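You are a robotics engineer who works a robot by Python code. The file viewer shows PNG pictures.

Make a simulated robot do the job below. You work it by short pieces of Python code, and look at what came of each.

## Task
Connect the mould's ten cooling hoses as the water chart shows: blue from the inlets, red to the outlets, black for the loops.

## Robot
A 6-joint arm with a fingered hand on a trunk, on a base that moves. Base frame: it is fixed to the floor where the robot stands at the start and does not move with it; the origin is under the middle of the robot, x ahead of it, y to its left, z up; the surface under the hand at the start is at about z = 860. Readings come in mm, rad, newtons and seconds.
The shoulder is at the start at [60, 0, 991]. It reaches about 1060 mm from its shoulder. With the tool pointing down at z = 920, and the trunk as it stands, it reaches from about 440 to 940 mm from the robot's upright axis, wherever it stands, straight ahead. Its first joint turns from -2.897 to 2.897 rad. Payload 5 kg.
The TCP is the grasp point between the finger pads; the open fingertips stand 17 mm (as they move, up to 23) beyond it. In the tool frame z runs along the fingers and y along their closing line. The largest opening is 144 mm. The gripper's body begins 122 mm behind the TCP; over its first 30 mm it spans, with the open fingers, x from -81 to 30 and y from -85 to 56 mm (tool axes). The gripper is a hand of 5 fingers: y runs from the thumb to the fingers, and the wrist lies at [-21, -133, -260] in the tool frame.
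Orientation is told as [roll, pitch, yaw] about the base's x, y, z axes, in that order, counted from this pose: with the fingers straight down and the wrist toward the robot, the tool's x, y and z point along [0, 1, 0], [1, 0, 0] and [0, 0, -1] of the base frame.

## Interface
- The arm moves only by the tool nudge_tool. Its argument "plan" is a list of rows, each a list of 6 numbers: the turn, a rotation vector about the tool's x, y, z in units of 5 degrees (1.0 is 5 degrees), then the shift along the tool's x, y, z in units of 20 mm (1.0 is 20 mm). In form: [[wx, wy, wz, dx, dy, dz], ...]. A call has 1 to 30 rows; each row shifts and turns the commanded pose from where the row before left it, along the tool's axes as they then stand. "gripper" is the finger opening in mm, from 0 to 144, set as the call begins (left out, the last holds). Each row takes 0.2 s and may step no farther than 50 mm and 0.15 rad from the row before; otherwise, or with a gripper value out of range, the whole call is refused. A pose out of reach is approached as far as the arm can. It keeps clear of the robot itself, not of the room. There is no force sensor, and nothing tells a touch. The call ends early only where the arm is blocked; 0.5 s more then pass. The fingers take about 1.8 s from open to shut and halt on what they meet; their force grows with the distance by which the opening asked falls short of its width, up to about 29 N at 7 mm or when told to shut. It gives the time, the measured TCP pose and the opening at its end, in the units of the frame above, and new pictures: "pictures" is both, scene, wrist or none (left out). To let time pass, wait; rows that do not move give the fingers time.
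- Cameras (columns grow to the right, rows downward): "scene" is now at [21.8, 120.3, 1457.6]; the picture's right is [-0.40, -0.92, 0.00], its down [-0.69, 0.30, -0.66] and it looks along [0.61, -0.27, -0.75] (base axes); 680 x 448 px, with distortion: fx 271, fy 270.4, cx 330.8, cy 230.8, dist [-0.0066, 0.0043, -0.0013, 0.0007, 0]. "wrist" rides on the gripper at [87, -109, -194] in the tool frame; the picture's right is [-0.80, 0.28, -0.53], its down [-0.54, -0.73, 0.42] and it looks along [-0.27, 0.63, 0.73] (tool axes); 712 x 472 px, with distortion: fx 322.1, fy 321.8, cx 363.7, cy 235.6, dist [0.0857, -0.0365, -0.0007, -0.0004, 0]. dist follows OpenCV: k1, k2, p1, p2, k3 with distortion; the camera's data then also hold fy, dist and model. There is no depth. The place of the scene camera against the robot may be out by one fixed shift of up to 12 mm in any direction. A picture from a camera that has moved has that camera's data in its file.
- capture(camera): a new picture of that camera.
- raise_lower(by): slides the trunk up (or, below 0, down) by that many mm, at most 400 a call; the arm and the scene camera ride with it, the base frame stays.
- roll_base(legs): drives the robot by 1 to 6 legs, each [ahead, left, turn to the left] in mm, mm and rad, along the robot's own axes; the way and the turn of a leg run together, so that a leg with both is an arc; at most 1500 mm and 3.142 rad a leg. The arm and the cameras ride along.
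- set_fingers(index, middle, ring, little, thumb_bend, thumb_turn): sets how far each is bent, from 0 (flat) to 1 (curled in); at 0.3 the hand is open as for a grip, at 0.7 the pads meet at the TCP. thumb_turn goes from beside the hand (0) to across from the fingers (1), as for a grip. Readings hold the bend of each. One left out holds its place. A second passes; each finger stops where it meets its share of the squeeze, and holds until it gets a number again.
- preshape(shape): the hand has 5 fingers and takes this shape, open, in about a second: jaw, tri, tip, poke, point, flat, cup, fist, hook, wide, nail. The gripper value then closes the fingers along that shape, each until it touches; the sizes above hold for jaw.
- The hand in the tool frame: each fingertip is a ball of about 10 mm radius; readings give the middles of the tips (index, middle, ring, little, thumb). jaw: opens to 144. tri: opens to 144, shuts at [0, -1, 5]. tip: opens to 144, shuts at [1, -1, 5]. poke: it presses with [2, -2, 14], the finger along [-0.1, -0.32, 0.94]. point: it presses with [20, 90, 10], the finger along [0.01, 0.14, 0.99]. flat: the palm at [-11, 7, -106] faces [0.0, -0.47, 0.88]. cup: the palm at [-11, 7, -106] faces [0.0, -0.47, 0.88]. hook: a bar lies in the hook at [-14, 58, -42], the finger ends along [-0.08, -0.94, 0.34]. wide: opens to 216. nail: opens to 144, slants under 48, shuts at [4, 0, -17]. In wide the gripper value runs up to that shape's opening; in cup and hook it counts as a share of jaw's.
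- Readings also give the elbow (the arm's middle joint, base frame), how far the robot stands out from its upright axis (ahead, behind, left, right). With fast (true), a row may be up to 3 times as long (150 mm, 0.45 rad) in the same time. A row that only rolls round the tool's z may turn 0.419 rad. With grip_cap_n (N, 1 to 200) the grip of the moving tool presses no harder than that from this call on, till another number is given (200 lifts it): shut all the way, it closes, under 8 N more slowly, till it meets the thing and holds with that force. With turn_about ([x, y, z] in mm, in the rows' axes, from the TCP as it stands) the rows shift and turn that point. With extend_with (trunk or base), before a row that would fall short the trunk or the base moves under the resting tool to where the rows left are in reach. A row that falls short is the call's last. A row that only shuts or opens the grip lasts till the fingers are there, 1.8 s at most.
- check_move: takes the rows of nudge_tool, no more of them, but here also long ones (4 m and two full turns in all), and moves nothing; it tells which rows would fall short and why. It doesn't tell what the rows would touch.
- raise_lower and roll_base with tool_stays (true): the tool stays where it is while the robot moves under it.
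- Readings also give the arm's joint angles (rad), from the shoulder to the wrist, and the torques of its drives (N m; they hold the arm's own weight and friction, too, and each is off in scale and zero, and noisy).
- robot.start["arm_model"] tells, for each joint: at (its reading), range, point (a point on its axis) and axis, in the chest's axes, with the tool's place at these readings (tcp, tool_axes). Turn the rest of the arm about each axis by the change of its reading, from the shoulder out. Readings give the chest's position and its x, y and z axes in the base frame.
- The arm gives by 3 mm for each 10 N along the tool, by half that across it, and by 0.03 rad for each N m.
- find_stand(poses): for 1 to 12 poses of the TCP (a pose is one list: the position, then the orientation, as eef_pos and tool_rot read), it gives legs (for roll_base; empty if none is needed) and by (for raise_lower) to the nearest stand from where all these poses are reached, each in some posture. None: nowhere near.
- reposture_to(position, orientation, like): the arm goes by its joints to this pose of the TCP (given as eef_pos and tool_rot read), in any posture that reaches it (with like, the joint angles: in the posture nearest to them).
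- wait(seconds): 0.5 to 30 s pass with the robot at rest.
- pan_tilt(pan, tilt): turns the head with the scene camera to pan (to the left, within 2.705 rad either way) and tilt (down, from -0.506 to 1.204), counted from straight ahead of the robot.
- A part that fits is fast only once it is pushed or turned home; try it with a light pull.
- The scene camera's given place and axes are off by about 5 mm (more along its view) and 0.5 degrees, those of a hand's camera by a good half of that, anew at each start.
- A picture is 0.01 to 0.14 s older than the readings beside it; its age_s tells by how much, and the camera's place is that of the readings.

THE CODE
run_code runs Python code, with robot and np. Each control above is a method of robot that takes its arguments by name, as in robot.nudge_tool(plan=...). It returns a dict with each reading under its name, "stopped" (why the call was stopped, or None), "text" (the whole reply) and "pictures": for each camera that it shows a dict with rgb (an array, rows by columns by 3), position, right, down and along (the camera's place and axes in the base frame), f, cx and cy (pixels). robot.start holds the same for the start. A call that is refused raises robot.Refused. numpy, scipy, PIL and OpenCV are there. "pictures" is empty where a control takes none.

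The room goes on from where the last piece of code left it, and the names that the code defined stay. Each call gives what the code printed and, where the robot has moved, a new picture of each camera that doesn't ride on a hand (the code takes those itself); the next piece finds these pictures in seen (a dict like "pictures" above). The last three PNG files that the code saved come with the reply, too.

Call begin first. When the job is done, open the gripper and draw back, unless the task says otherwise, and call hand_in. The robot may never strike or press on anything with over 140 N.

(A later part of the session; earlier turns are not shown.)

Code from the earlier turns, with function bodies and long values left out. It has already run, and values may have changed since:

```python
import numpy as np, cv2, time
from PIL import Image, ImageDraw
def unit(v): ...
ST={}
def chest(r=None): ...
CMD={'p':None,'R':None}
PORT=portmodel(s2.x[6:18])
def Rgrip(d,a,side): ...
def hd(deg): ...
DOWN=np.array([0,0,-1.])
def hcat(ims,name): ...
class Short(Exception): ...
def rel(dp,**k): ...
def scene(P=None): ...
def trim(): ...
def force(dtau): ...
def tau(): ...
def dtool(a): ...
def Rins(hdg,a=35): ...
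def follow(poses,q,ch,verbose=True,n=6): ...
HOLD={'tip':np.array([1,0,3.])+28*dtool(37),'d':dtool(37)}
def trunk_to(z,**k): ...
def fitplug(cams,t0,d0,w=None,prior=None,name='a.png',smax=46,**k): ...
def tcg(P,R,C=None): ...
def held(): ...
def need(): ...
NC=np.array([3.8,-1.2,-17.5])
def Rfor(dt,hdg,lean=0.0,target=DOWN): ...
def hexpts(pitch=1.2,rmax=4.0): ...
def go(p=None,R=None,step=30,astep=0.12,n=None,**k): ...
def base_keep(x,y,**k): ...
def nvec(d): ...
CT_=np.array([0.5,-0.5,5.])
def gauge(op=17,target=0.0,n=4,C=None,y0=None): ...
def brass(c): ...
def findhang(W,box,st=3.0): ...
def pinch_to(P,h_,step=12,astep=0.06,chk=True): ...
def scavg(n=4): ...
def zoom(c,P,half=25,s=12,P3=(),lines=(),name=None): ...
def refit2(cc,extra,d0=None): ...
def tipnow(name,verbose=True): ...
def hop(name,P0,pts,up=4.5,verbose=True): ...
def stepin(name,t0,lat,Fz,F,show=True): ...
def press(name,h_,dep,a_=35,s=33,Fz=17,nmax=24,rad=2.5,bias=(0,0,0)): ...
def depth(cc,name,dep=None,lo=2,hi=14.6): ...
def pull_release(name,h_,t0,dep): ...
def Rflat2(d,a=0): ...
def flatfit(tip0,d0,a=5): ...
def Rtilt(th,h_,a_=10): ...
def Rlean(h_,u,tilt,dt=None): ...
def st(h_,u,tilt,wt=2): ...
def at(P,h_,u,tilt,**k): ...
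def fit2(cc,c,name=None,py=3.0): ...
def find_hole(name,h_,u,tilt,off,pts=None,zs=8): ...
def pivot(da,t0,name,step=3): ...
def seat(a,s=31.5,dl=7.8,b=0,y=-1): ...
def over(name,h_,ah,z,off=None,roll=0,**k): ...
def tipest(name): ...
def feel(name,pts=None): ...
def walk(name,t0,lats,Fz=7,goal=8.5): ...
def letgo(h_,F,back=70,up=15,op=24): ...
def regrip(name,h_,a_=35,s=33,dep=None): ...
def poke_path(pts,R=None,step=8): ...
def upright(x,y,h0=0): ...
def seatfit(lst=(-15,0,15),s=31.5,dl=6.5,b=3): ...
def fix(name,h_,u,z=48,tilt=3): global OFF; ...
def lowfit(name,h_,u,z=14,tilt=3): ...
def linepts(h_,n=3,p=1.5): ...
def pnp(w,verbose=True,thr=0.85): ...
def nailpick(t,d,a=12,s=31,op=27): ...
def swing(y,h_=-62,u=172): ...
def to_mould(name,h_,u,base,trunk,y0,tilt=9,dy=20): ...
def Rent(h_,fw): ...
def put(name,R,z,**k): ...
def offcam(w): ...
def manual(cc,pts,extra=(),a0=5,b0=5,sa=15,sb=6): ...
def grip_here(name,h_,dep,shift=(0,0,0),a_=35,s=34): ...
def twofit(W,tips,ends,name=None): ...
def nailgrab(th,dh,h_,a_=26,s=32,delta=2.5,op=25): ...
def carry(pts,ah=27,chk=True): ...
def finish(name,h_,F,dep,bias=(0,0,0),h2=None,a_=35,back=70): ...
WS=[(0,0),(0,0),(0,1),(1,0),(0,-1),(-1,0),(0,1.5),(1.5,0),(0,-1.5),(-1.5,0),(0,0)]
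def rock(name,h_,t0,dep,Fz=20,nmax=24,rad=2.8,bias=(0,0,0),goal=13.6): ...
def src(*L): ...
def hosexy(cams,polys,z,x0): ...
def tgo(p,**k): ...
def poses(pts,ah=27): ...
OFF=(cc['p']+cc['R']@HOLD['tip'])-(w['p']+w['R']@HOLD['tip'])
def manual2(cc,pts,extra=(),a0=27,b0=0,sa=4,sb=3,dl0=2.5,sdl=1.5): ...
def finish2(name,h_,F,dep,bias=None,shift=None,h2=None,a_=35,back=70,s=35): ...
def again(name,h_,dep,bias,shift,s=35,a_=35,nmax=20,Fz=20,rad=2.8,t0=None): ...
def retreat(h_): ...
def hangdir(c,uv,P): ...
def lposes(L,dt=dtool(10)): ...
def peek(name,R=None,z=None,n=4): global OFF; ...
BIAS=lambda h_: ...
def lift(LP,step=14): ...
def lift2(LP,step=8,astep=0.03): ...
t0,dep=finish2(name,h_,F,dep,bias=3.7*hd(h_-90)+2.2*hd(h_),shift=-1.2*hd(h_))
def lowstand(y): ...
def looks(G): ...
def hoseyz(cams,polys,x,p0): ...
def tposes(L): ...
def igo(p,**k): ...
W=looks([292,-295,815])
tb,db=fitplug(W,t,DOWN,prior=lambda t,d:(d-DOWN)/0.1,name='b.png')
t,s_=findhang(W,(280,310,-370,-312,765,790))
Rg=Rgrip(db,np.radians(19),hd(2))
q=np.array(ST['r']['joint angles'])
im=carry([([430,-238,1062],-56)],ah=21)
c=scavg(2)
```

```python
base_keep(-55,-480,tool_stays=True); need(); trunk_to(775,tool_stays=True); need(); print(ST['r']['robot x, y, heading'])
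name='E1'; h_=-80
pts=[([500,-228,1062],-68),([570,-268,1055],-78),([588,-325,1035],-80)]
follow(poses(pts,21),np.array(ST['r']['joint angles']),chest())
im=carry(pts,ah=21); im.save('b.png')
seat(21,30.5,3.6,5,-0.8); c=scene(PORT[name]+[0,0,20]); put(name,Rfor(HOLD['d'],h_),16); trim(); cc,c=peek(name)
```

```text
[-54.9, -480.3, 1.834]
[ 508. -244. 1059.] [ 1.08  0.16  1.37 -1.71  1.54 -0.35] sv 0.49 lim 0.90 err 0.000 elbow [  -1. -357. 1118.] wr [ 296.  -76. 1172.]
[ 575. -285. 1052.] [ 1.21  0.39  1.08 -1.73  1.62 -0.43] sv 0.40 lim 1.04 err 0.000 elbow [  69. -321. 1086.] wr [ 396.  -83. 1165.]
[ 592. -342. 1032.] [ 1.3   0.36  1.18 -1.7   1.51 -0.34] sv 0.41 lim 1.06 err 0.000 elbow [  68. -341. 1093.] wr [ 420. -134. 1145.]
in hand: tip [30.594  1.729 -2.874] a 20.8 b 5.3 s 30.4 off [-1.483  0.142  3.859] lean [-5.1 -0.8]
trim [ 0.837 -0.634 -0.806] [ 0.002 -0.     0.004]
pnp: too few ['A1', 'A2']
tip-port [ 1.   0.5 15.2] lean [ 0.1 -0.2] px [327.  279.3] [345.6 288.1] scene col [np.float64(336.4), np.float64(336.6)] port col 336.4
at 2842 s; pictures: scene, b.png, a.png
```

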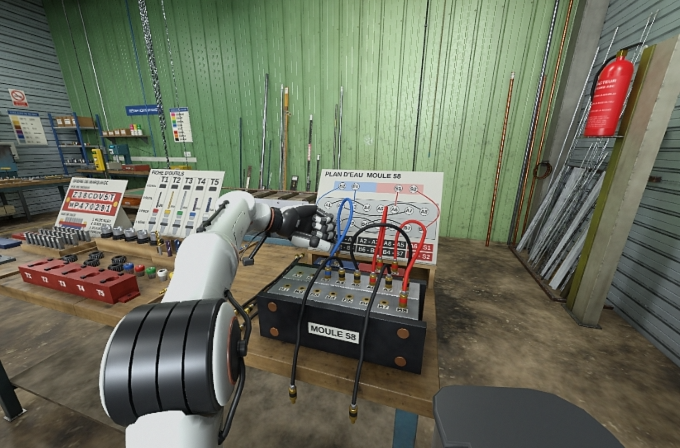

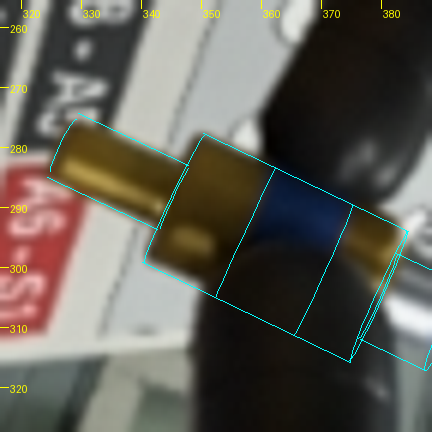

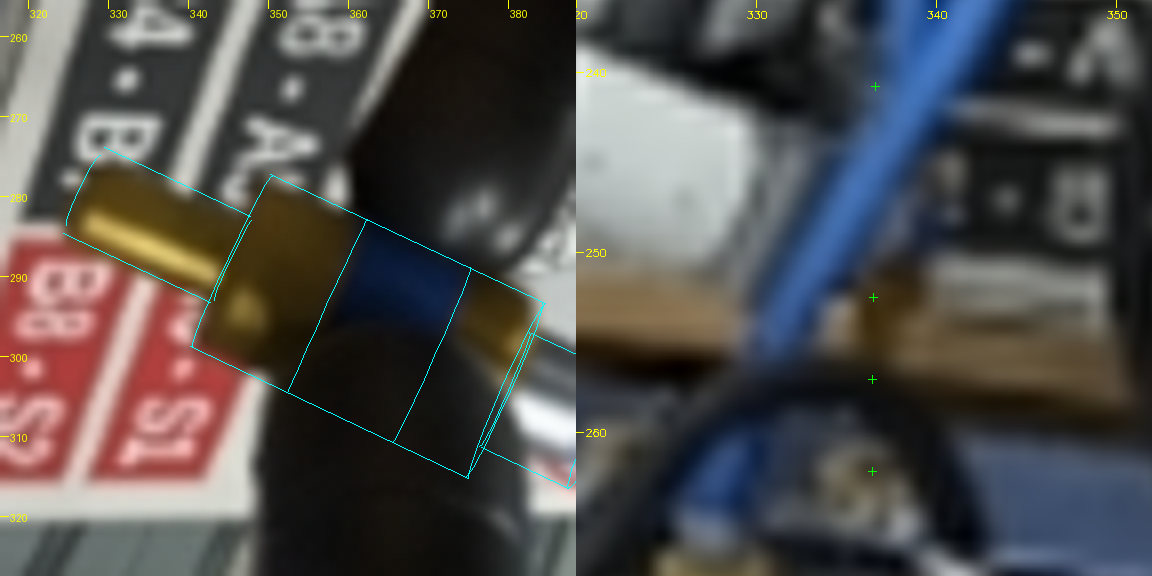

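```python
Rr=Rfor(HOLD['d'],h_); cc,c=peek(name,Rr,55); print(OFF); im0=Image.open('a.png').copy(); im0.save('b.png')
cc,c=peek(name,Rr,22,n=6)
```

```text
pnp 4 A1 A2 E2 E1 shift [ 0.781  0.39  -0.709] rot [-0.874 -1.636  2.696] rms 0.11
tip-port [ 0.8  0.3 57. ] lean [ 0.  -0.2] px [327.  279.3] [345.6 288.1] scene col [np.float64(336.6), np.float64(336.7)] port col 336.4
[ 0.79   0.356 -0.727]
pnp 3 A1 A2 E2 shift [ 1.973 -0.039 -1.003] rot [-1.709 -3.633  2.092] rms 0.16
tip-port [ 0.8 -0.9 23.9] lean [-0.1 -0. ] px [327.  279.3] [345.6 288.1] scene col [np.float64(336.9), np.float64(337.0)] port col 336.4
at 2845 s; pictures: scene, b.png, a.png
```

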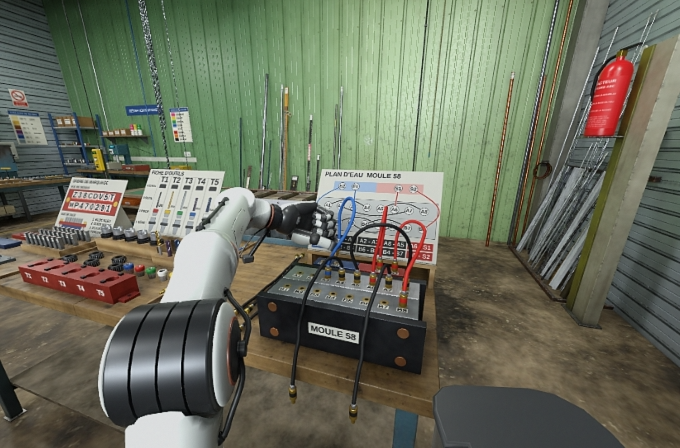

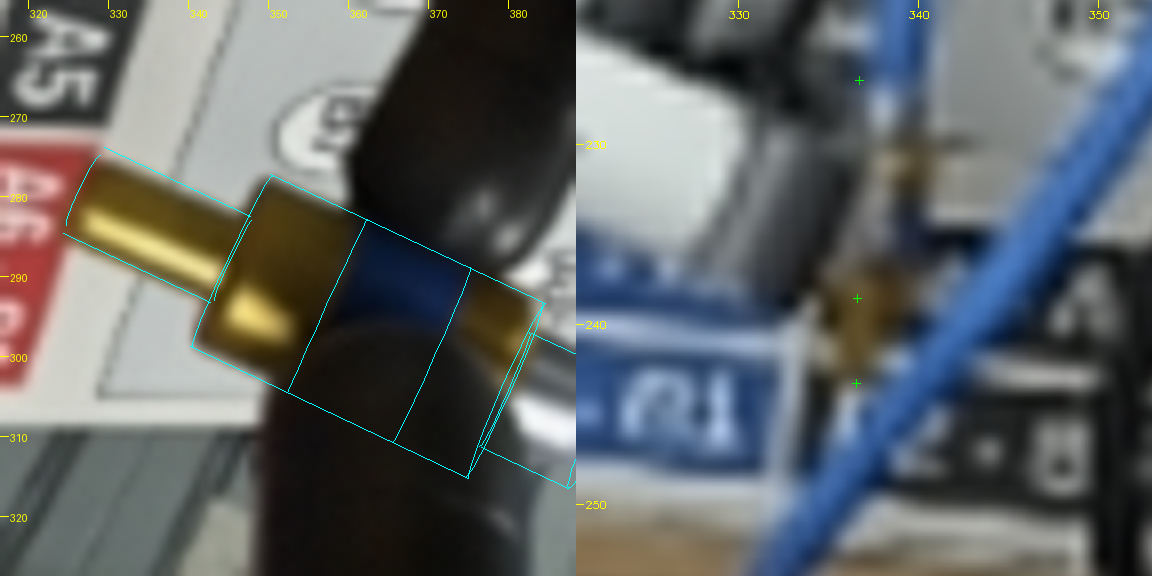

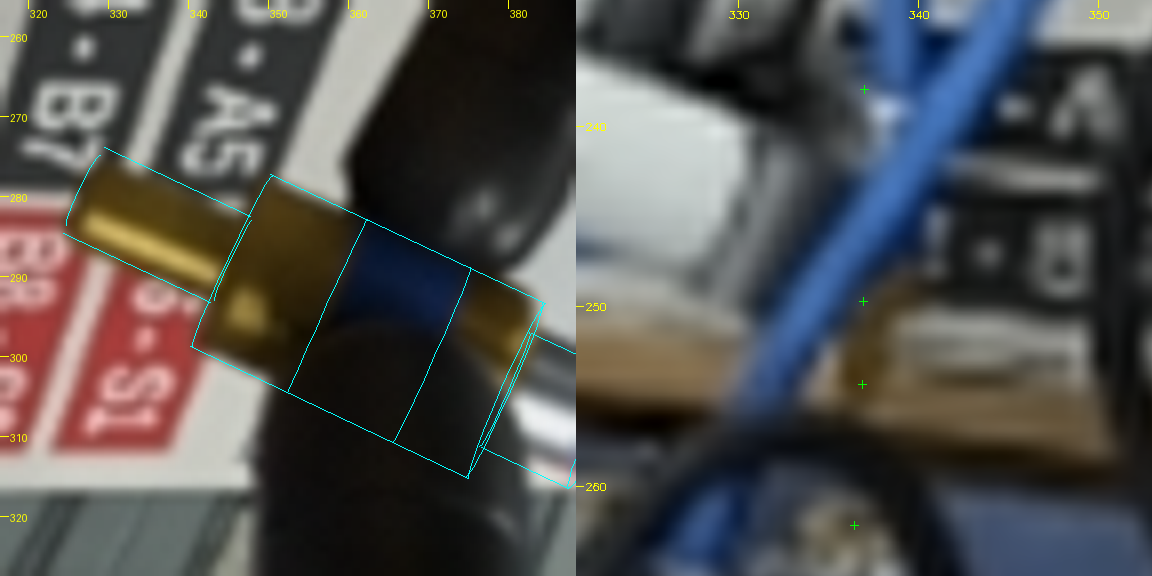

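```python
t,d=manual2(cc,[(0,(326.9,279.4)),(14.2,(345.3,288.1))],[(c,4,336.9),(c,47,338.5)],a0=17,b0=3,sa=5,sb=3,dl0=5,sdl=2); print(t-PORT[name],np.degrees(-d[:2]))
OFF=np.array([1.2,0.2,-0.8])
cc,c=peek(name,Rfor(HOLD['d'],h_),12,n=6)
```

```text
a,b,s,delta,y [15.9  2.9 30.1  5.9  0. ]
[ 0.415 -0.579 23.825] [ 2.933 -4.583]
pnp: too few []
tip-port [ 1.3  0.9 14. ] lean [-0.   0.1] px [326.8 279.3] [345.4 288.3] scene col [np.float64(336.3), np.float64(336.4)] port col 336.5
at 2846 s; pictures: scene, a.png
```

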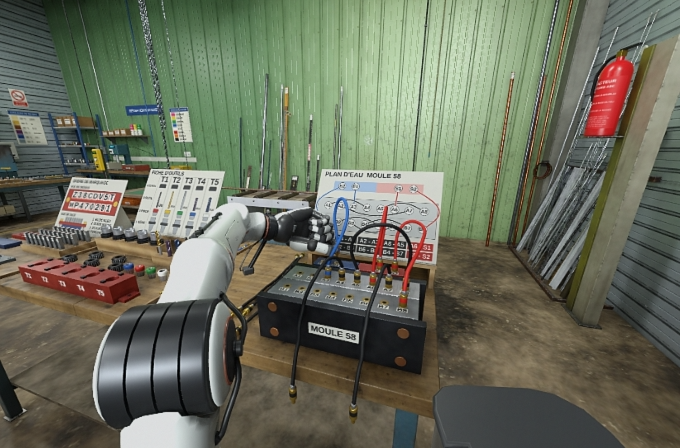

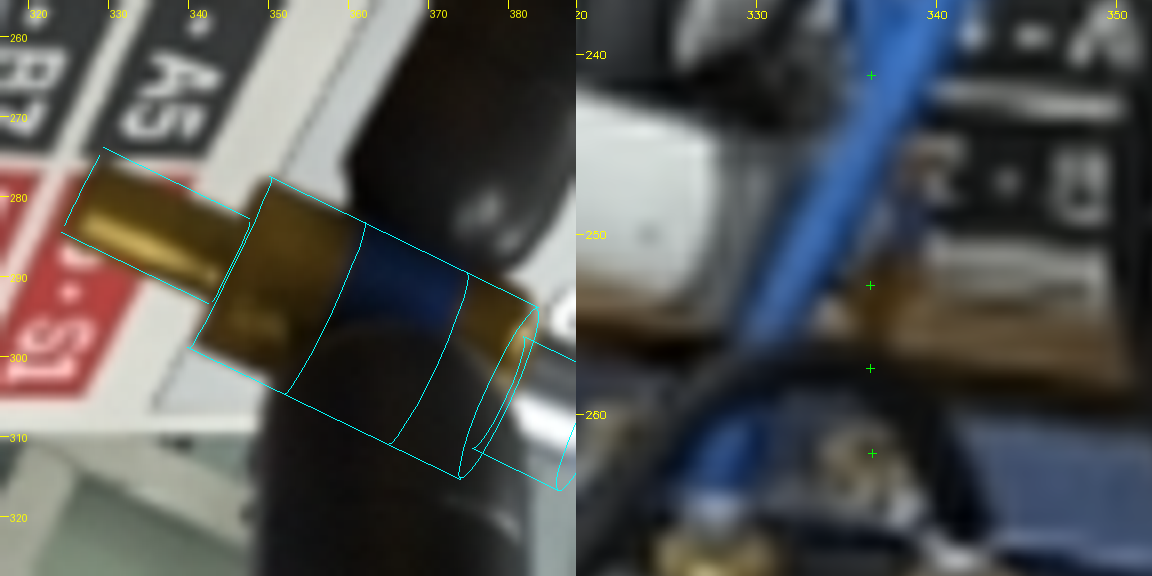

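```python
t0=feel(name,linepts(h_))
F,cc=walk(name,t0,WS,goal=7.8)
cc,c=peek(name)
```

```text
touch [-2.3  0.   5.5] [-1.  -0.2 -1.1]
0 -1.0 1.1 F [0.1 0.  6.6] tip [-2.3  1.2 -1. ] sep 27.7
1 1.0 -1.1 F [ 0.2 -0.3  5.6] tip [ 0.4 -0.9 -1. ] sep 27.7
2 -1.9 2.3 F [-1.3  0.4  5.2] tip [-3.2  2.5 -0.2] sep 27.7
3 1.9 -2.3 F [-0.2  1.1  6.9] tip [ 0.9 -3.1 -0.4] sep 29.2
4 -2.9 3.4 F [-2.   0.5  6.8] tip [-4.8  3.9 -0.2] sep 29.2
5 2.9 -3.4 F [-1.2 -0.1  5.4] tip [ 2.5 -3.7 -0.7] sep 29.0
6 1.1 0.9 F [1.8 0.6 4.1] tip [-0.1  0.4 -1.2] sep 29.0
7 -1.1 -0.9 F [-1.   0.9  4.6] tip [-3.1 -2.4 -0.9] sep 29.0
8 0.1 2.0 F [-2.2  0.8  6.7] tip [-1.   2.1 -0.4] sep 27.9
9 -2.0 0.2 F [0.5 0.1 4.3] tip [-3.7 -0.4 -1.1] sep 28.8
10 2.0 -0.2 F [1.3 0.5 4.6] tip [ 0.8 -0.8 -1.6] sep 28.8
11 -0.1 -2.0 F [-0.1 -1.   4.9] tip [-1.2 -1.7 -1. ] sep 28.8
12 -0.9 3.2 F [1.6 0.2 5.6] tip [-2.1  2.4 -1.1] sep 28.8
13 -3.0 1.4 F [-1.2 -0.7  4.3] tip [-4.3  0.2 -0.2] sep 28.8
14 3.0 -1.4 F [ 1.  -0.4  5.3] tip [ 1.4 -3.4 -1.1] sep 28.8
15 0.9 -3.2 F [ 0.8 -0.   4. ] tip [-1.8 -4.2 -0.8] sep 28.8
Traceback (most recent call last):
  File "code316", line 1, in <module>
    t0=feel(name,linepts(h_))
  File "code180", line 22, in feel
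    raise Short('no hole')
Short: no hole
at 2881 s; pictures: scene
```

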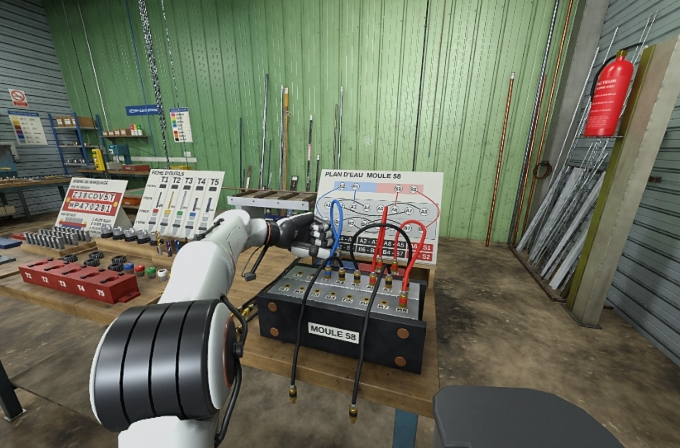

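```python
rel([0,0,8],step=4); Rr=CMD['R']; cc,c=peek(name,Rr,60,n=6); print(OFF); Image.open('a.png').save('b.png')
zoom(cc,PORT['E1'],60,6,[PORT['E1'],PORT['E2'],PORT['A2'],PORT['A1']],name='c.png')
```

```text
pnp 4 A1 A2 E2 E1 shift [0.825 0.034 0.491] rot [-1.612 -3.211  1.792] rms 0.12
tip-port [-0.8 -0.2 62.1] lean [-0.1  0. ] px [326.8 279.3] [345.4 288.3] scene col [np.float64(336.6), np.float64(336.7)] port col 336.5
[ 0.897 -0.016  0.464]
at 2883 s; pictures: scene, a.png, b.png, c.png
```

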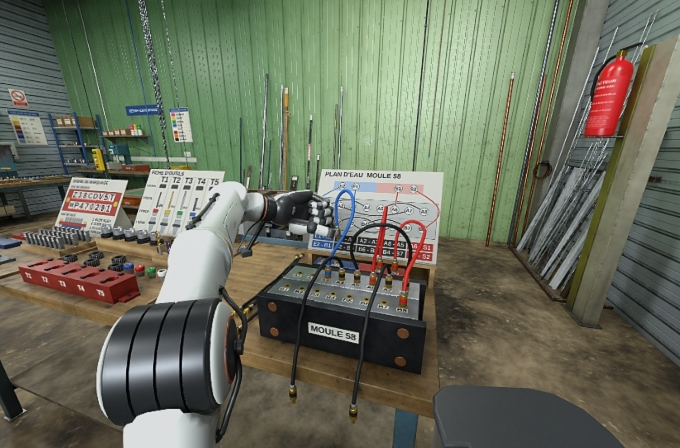

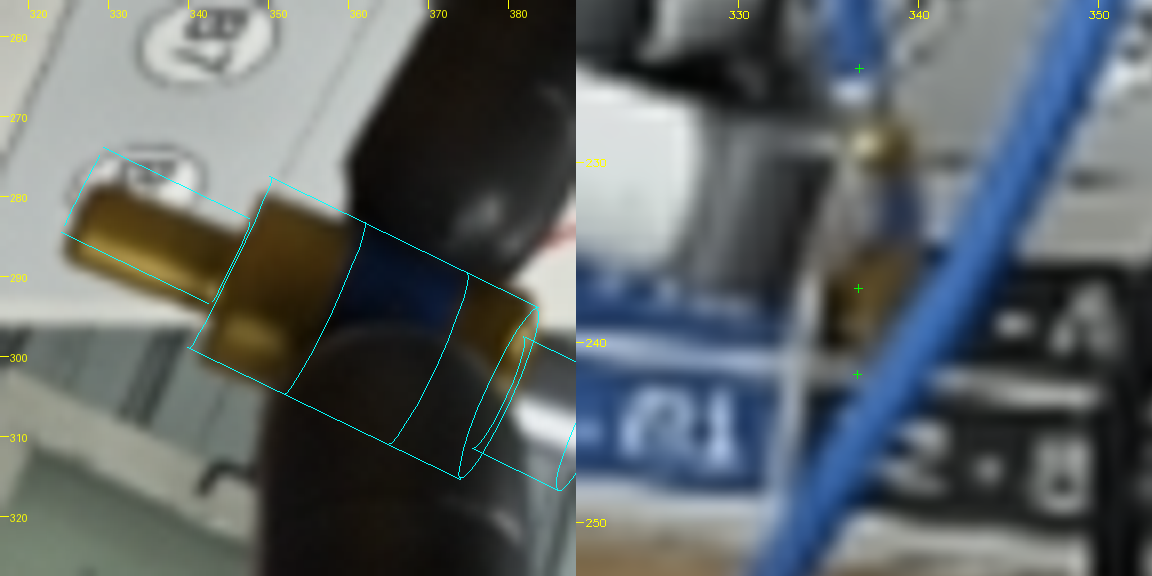

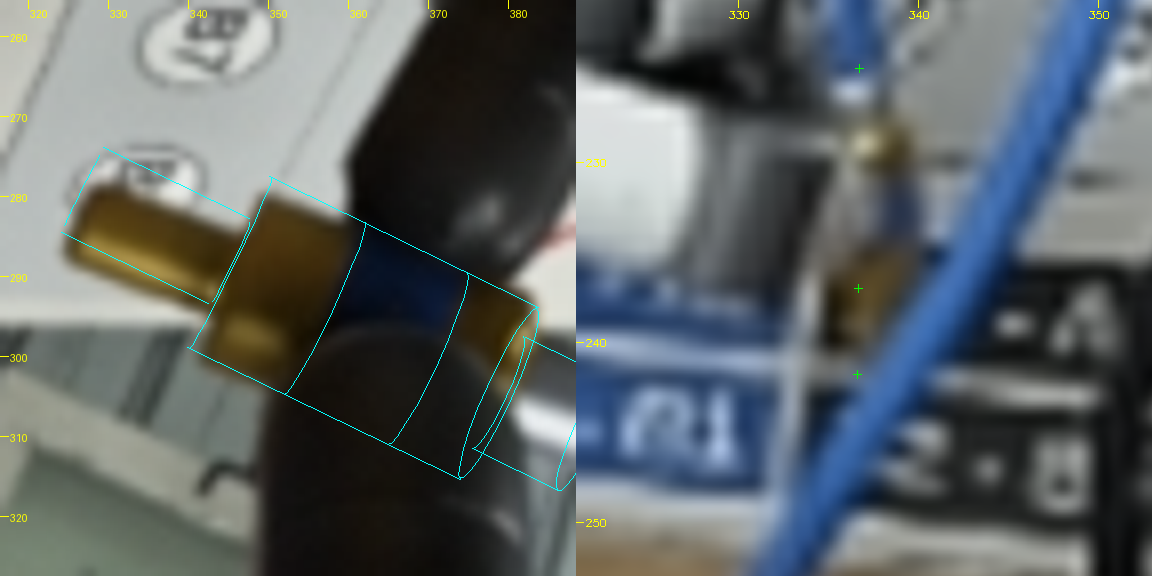

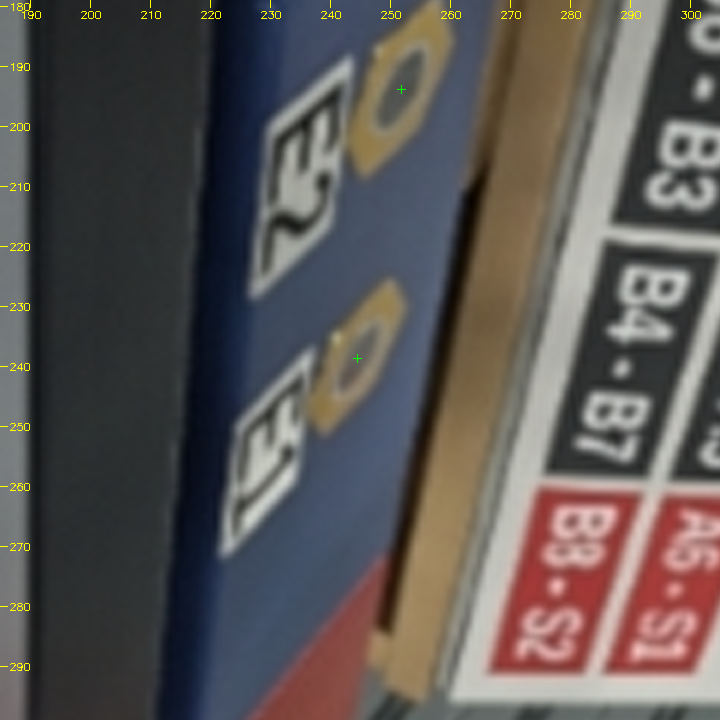

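```python
t,d=manual2(cc,[(0,(326.1,283.5)),(14.2,(345.5,290.7))],[(c,19,337.4),(c,47,336.7)],a0=22,b0=0,sa=5,sb=3,dl0=5,sdl=2); print(t-PORT[name],np.degrees(-d[:2]))
im=fit2(cc,None); im.save('b.png')
```

```text
a,b,s,delta,y [20.4 -0.1 29.9  6.8  0.2]
[-1.526 -3.704 62.974] [2.053 5.032]
in hand: tip [28.921  1.345 -0.28 ] a 24.3 b 3.9 s 30.1 off [-2.235  0.52   4.864] lean [-2.6  8.1]
at 2883 s; pictures: b.png
```

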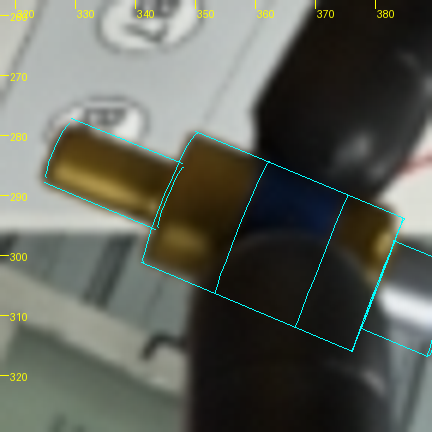

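```python
HOLD['tip']=np.array([29.1,0.8,-0.5]); HOLD['d']=unit(dtool(22.5)+[0,0.035,0]); OFF=np.array([1.0,0.1,0.0])
def feel2(name,pts,n=12):
    cc,e=tipest(name); rel(np.array([0,0,5])-e,step=4)
    e=tipest(name)[1]; rel(-e*[1,1,0]*0.6); t0=tau(); es=[]
    for i in range(12):
        rel([0,0,-1.5]); F=force(tau()-t0); cc,e=tipest(name); es.append(e[:2])
        if F[2]>3.2 or e[2]<-3.6: break
    print('touch',F.round(1),e.round(1),'mean xy',np.mean(es,0).round(1))
    if e[2]<-2.8: return t0
    zs0=e[2]; P0=CMD['p'].copy(); P0[2]+=(F[2]-3.5)*0.5; m=np.mean(es,0); P0[:2]-=m
    for k,(dx,dy) in enumerate(([(0,0)] if np.linalg.norm(m)>0.7 else [])+list(pts)[:n]):
        go([CMD['p'][0],CMD['p'][1],P0[2]+4.0]); go(P0+[dx,dy,4.0]); t0=tau()
        go(P0+[dx,dy,-1.0],n=2); F=force(tau()-t0); cc,e=tipest(name); need()
        print(k,'%.1f %.1f'%(dx,dy),'F',F.round(1),'tip',e.round(1),'sep %.1f'%held())
        if F[2]<3.2 and e[2]<zs0-1.0: return t0
    raise Short('no hole')
cc,c=peek(name,Rfor(HOLD['d'],h_),24); cc,c=peek(name,Rfor(HOLD['d'],h_),10)
t0=feel2(name,hexpts(1.5)[1:],n=7)
```

```text
pnp 3 A1 A2 E2 shift [ 1.154  0.042 -0.674] rot [-2.06  -3.656  4.927] rms 0.22
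tip-port [ 0.6 -0.8 26.3] lean [-0.3  0.1] px [326.8 283. ] [345.8 290.6] scene col [np.float64(336.9), np.float64(336.9)] port col 336.5
pnp: too few ['A1', 'A2']
tip-port [ 0.5  0.7 10.9] lean [-0.1  0.1] px [326.8 283. ] [345.8 290.6] scene col [np.float64(336.3), np.float64(336.4)] port col 336.5
touch [3.5 0.4 3.9] [ 0.5 -0.5 -3.5] mean xy [ 0.5 -0.2]
at 2890 s; pictures: scene, a.png
```

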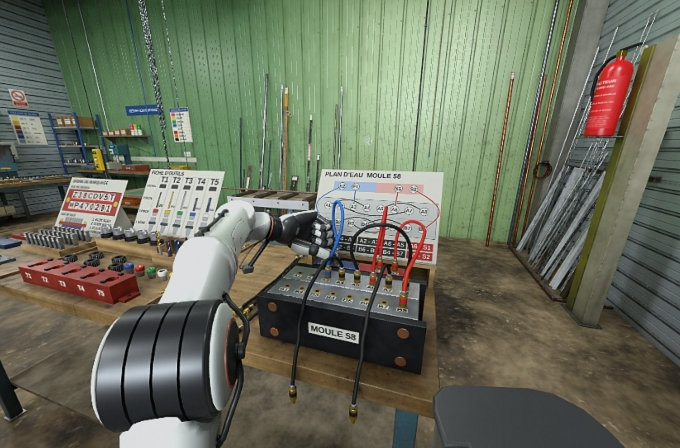

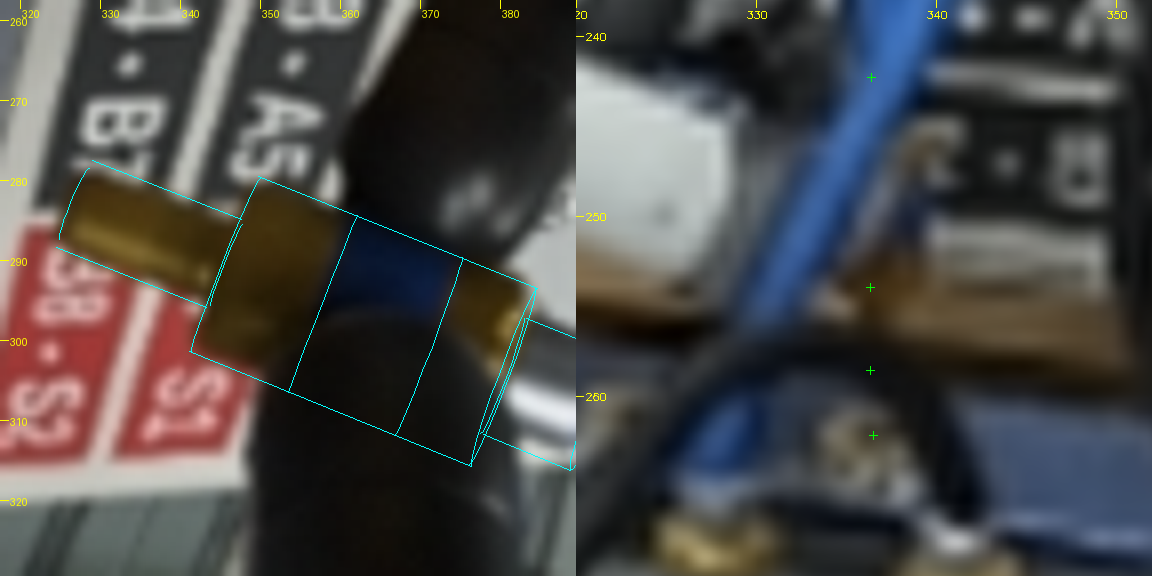

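```python
rel([1.8,0,0]); F,cc=walk(name,t0,WS,goal=8.3)
cc,c=peek(name)
```

```text
[0 0] F [-0.9  0.7  4.3] tip [ 1.7 -1.1 -4.1] sep 28.3
[0 0] F [-0.4  0.9  5.8] tip [ 1.5 -1.  -5.5] sep 28.3
[0 1] F [0.3 0.3 4.6] tip [ 1.3 -1.2 -6.4] sep 28.3
[1 0] F [-3.2  0.7  4.9] tip [ 1.7 -1.2 -6.3] sep 28.3
[ 0 -1] F [0.6 1.7 5.5] tip [ 2.  -0.5 -6.6] sep 28.3
[-1  0] F [1.7 0.4 6.9] tip [ 1.8 -0.2 -7.1] sep 28.3
[0.  1.5] F [-1.5 -0.3  5.2] tip [ 1.7 -0.7 -7.1] sep 28.3
[1.5 0. ] F [-5.6  0.3  6.9] tip [ 2.4 -0.4 -7.1] sep 28.3
[ 0.  -1.5] F [-0.4  3.6  7.1] tip [ 2.  -1.  -7.6] sep 28.3
[-1.5  0. ] F [1.7 0.3 7.7] tip [ 1.6 -0.9 -7.7] sep 28.3
[0 0] F [-1.6  0.2  5.6] tip [ 1.8 -0.5 -7.9] sep 28.3
pnp: too few []
tip-port [ 1.8 -0.5 -7.9] lean [-0.1 -0.1] px [326.8 283. ] [345.8 290.6] scene col [np.float64(336.8), np.float64(336.9)] port col 336.5
at 2896 s; pictures: scene, a.png
```

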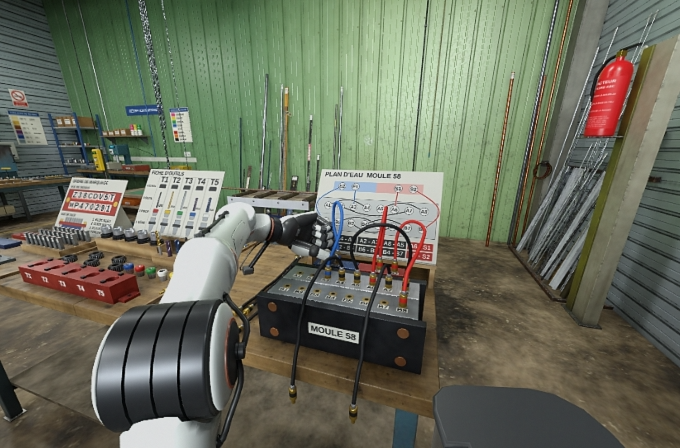

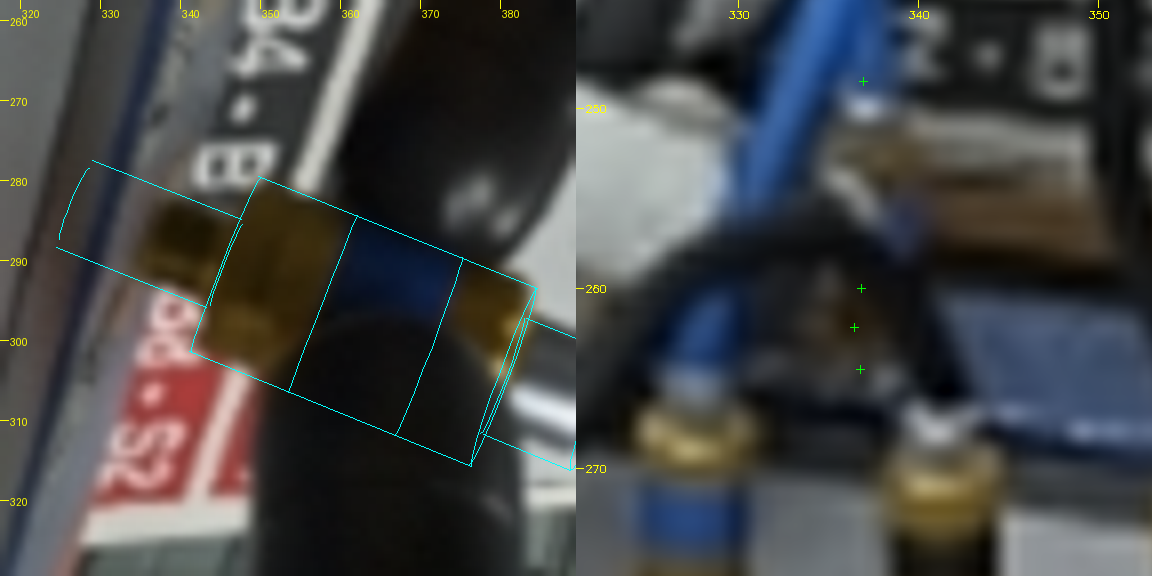

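```python
Rp=Rins(h_,35); Pp=PORT[name]
o=follow([(tcg(Pp+[0,0,45]-hd(h_)*70,CMD['R'],NC),CMD['R']),(tcg(Pp+[0,0,40]-hd(h_)*26,Rp,CT_),Rp),(tcg(Pp+[0,0,25],Rp,CT_),Rp),(tcg(Pp+[0,0,40]-hd(h_)*35,Rp,CT_),Rp)],np.array(ST['r']['joint angles']),chest())
assert min(x_[1] for x_ in o)>0.2
t0,dep=finish2(name,h_,F,7.0,bias=4.5*hd(h_-90)+2.0*hd(h_),shift=-0.8*hd(h_))
```

```text
[ 581. -291. 1012.] [ 1.23  0.4   1.14 -1.7   1.6  -0.37] sv 0.42 lim 1.10 err 0.000 elbow [  75. -321. 1084.] wr [ 410.  -87. 1136.]
[ 584. -313. 1014.] [ 1.31  0.35  1.1  -1.48  1.53 -0.34] sv 0.40 lim 1.06 err 0.000 elbow [  69. -341. 1092.] wr [ 417. -139. 1180.]
[ 588. -339.  999.] [ 1.35  0.32  1.19 -1.45  1.45 -0.29] sv 0.41 lim 1.08 err 0.000 elbow [  62. -353. 1098.] wr [ 422. -164. 1165.]
[ 582. -305. 1014.] [ 1.29  0.37  1.08 -1.49  1.55 -0.35] sv 0.39 lim 1.04 err 0.000 elbow [  71. -337. 1091.] wr [ 416. -130. 1180.]
stands: depth 7.8 lean [-0.6  4. ]
trim [-0.548  0.45   1.243] [-0.002  0.005  0.004]
E1 [6 3 7] 8.3/8.2 d-1.6 | [ 3  2 10] 8.4/8.4 d-1.4 | [ 6 -1 14] 9.0/9.1 d-1.1 | [ 4  2 17] 10.5/11.1 d-1.4 | [ 1  2 14] 12.1/13.3 d-1.8 | [ 7  1 16] 14.6/15.8 d-2.0 | [ 5  5 18] 14.6/16.0 d-2.5 | [ 5  0 19] 14.7/16.6 d-3.0
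pull [ 3.9  0.6 -7.7] depth 14.8
E1 free: depth 14.5
at 2918 s; pictures: scene, a.png
```

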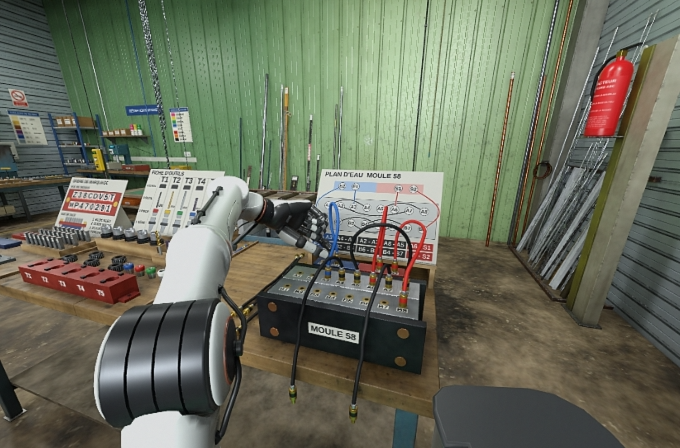

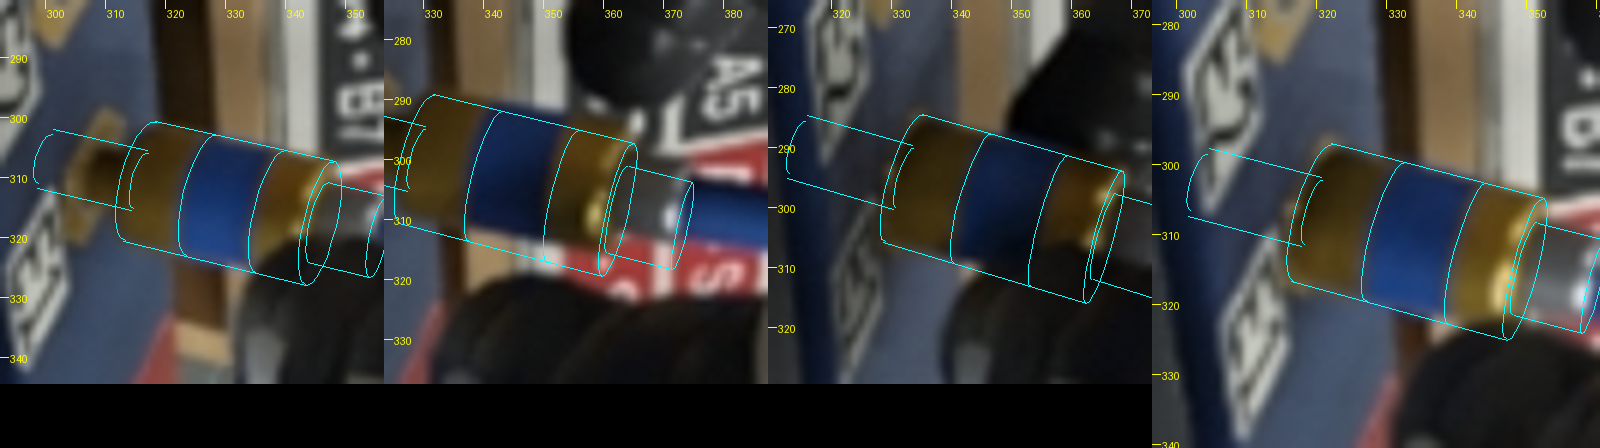

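```python
rel(-60*hd(h_)+[0,0,15],step=10); rel(-20*hd(h_)+[-60,0,55],step=15); print(ST['p'])
lowstand(-440); W=looks([292,-440,812])
t,s_=findhang(W,(280,310,-480,-400,765,800)); print(t,s_)
tb,db=fitplug(W,t,DOWN,prior=lambda t,d:(d-DOWN)/0.1,name='b.png')
```

```text
[ 506.7 -235.7 1077.4]
tool will be at y -445.9
[ 181.4 -450.3  941.8] [-295.1, -693.1, 1.828]
[ 295. -468.  774.] [3.443 3.537]
fit tip [ 294.532 -466.04   774.44 ] d [-0.012  0.006 -1.   ] rms 0.60 sd [0.231 0.097 0.104 0.006 0.011]
at 2937 s; pictures: scene, a.png, b.png
```

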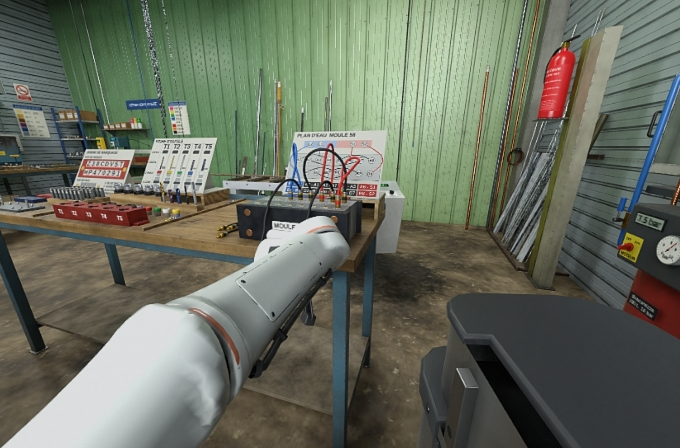

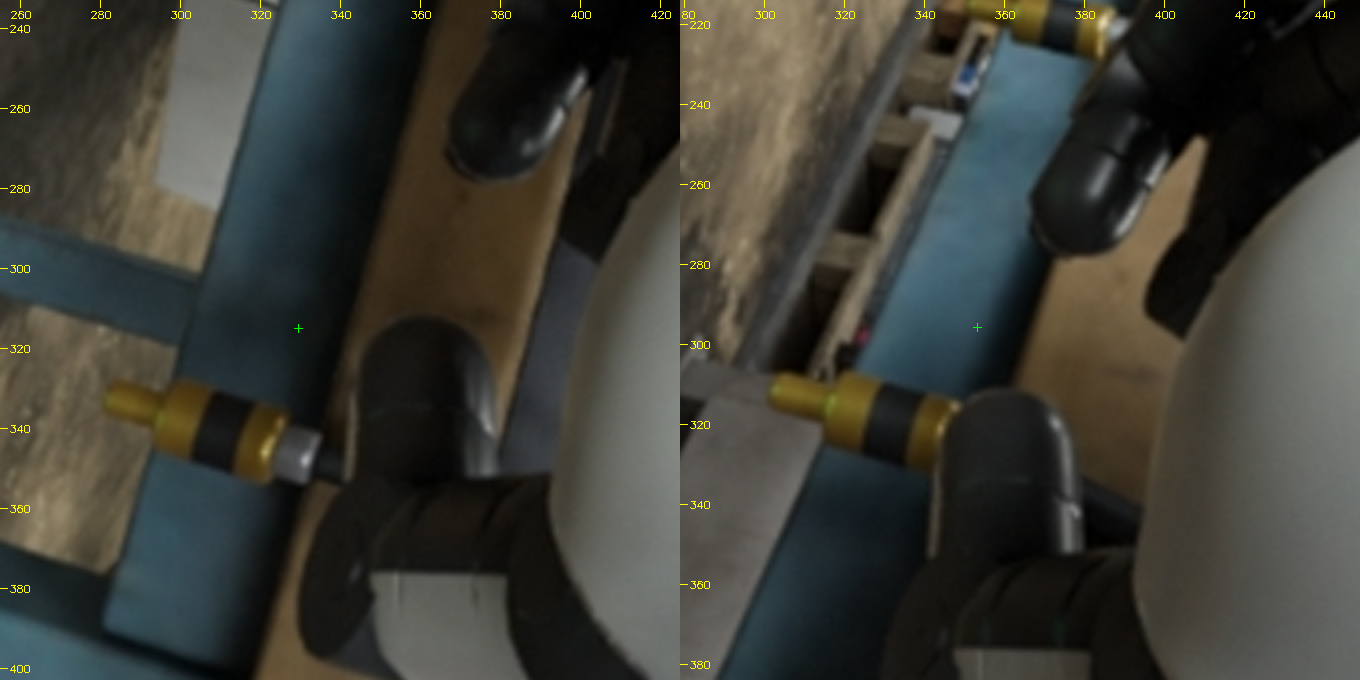

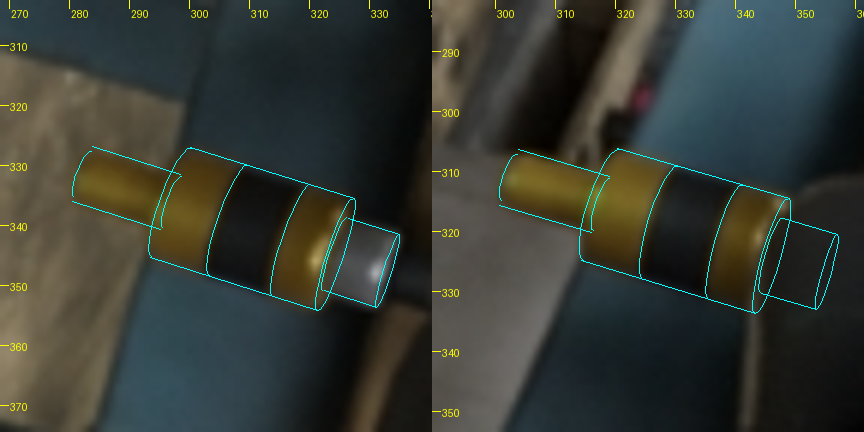

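```python
im=nailgrab(tb,db,1,a_=27,s=32,delta=2.0); print(ST['e'],held(),ST['r']['joint angles']); im.save('b.png')
H0=(HOLD['tip'].copy(),HOLD['d'].copy())
rel([-12,0,8],step=6)
im=carry([([278,-465,900],-3),([283,-462,970],-15),([310,-450,1030],-30)],ah=27); HOLD['tip'],HOLD['d']=H0[0].copy(),H0[1].copy()
trunk_to(740,tool_stays=True); need()
c=scene(np.array([450,-420,1040.])); c=scavg(2); hcat([im,zoom(c,[450,-420,1050],60,5)],'a.png')
```

```text
trim [ 1.547 -0.726 -1.512] [-0.001 -0.     0.001]
before: delta 1.8 y -0.7 tips [  3.3  22.7 -15.4   3.5 -23.4 -17.9]
in hand: tip [32.622 -2.442 -5.488] a 29.8 b -3.2 s 31.0 off [ 1.976  0.511 -3.387] lean [-2.2  2.9]
[ 0.352 -0.154 -0.007] 27.9 [1.756, -0.129, 0.0, 1.906, 1.023, 0.749, -2.866]
in hand: tip [32.833 -2.287 -4.697] a 31.4 b -3.4 s 31.5 off [ 2.232  0.778 -3.566] lean [-1.8  5.1]
at 2954 s; pictures: scene, b.png, a.png
```

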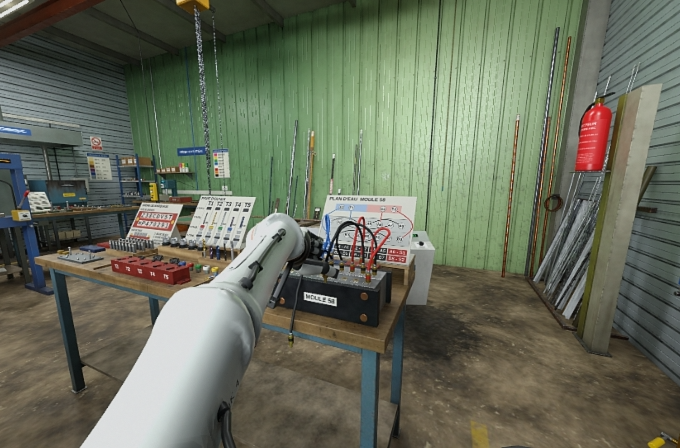

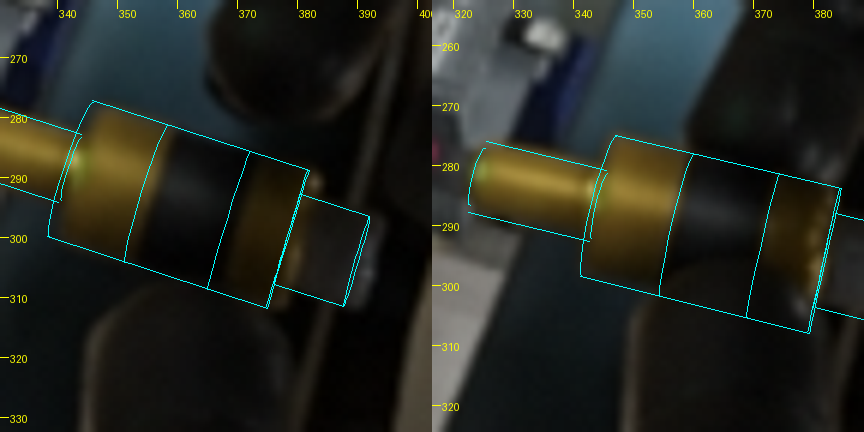

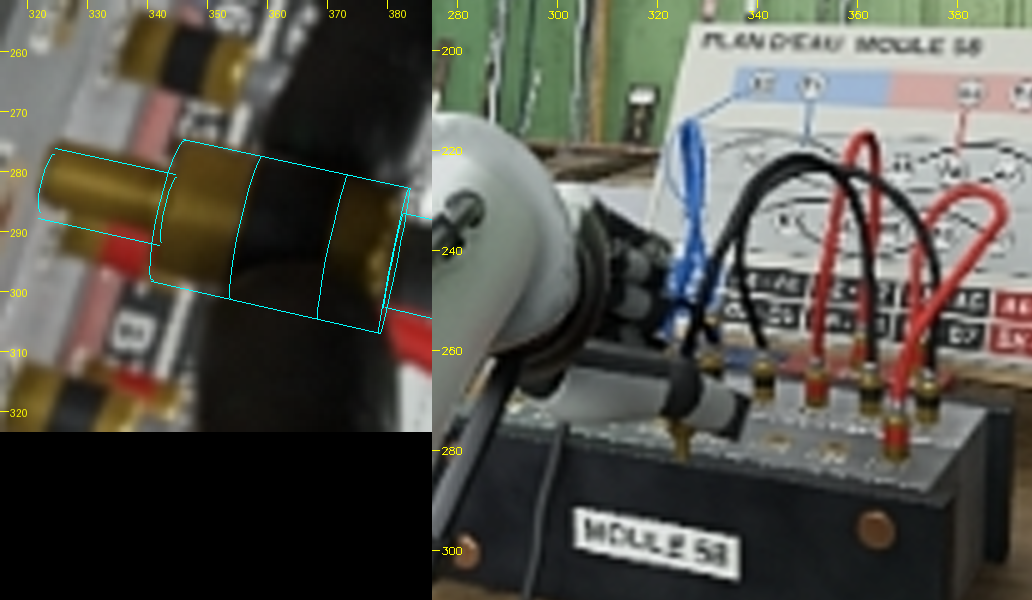

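```python
def carry2(pts,ah):
    for P,hh in pts:
        R=Rfor(dtool(ah),hh); go(tcg(P,R,NC),R,step=12,astep=0.06); need()
    print('sep',held(),ST['r']['joint angles'])
carry2([([345,-425,1070],-37),([385,-380,1093],-45)],28)
base_keep(-125,-580,tool_stays=True); need()
carry2([([435,-305,1090],-57),([485,-292,1060],-62)],28)
name='A2'; h_=-62; c=scene(PORT[name]+[0,0,30])
put(name,Rfor(HOLD['d'],h_),30); trim(); cc,c=peek(name); zoom(c,[470,-400,1050],70,6,name='b.png')
```

```text
sep 30.5 [1.246, 0.401, 0.0, 0.822, -1.077, 1.141, -0.792]
sep 28.3 [1.131, 0.321, 0.0, 1.018, -1.468, 1.445, -0.532]
trim [0.459 0.867 0.311] [0.001 0.    0.001]
pnp 6 A1 B1 A2 B2 B3 B4 shift [ 0.206 -0.053 -0.652] rot [ 1.301 -0.446 -0.067] rms 0.09
tip-port [-1.5  0.6 29. ] lean [-0.  -0.1] px [324.1 282. ] [344.4 286.8] scene col [np.float64(334.9), np.float64(335.0)] port col 335.3
at 2968 s; pictures: scene, a.png, b.png
```

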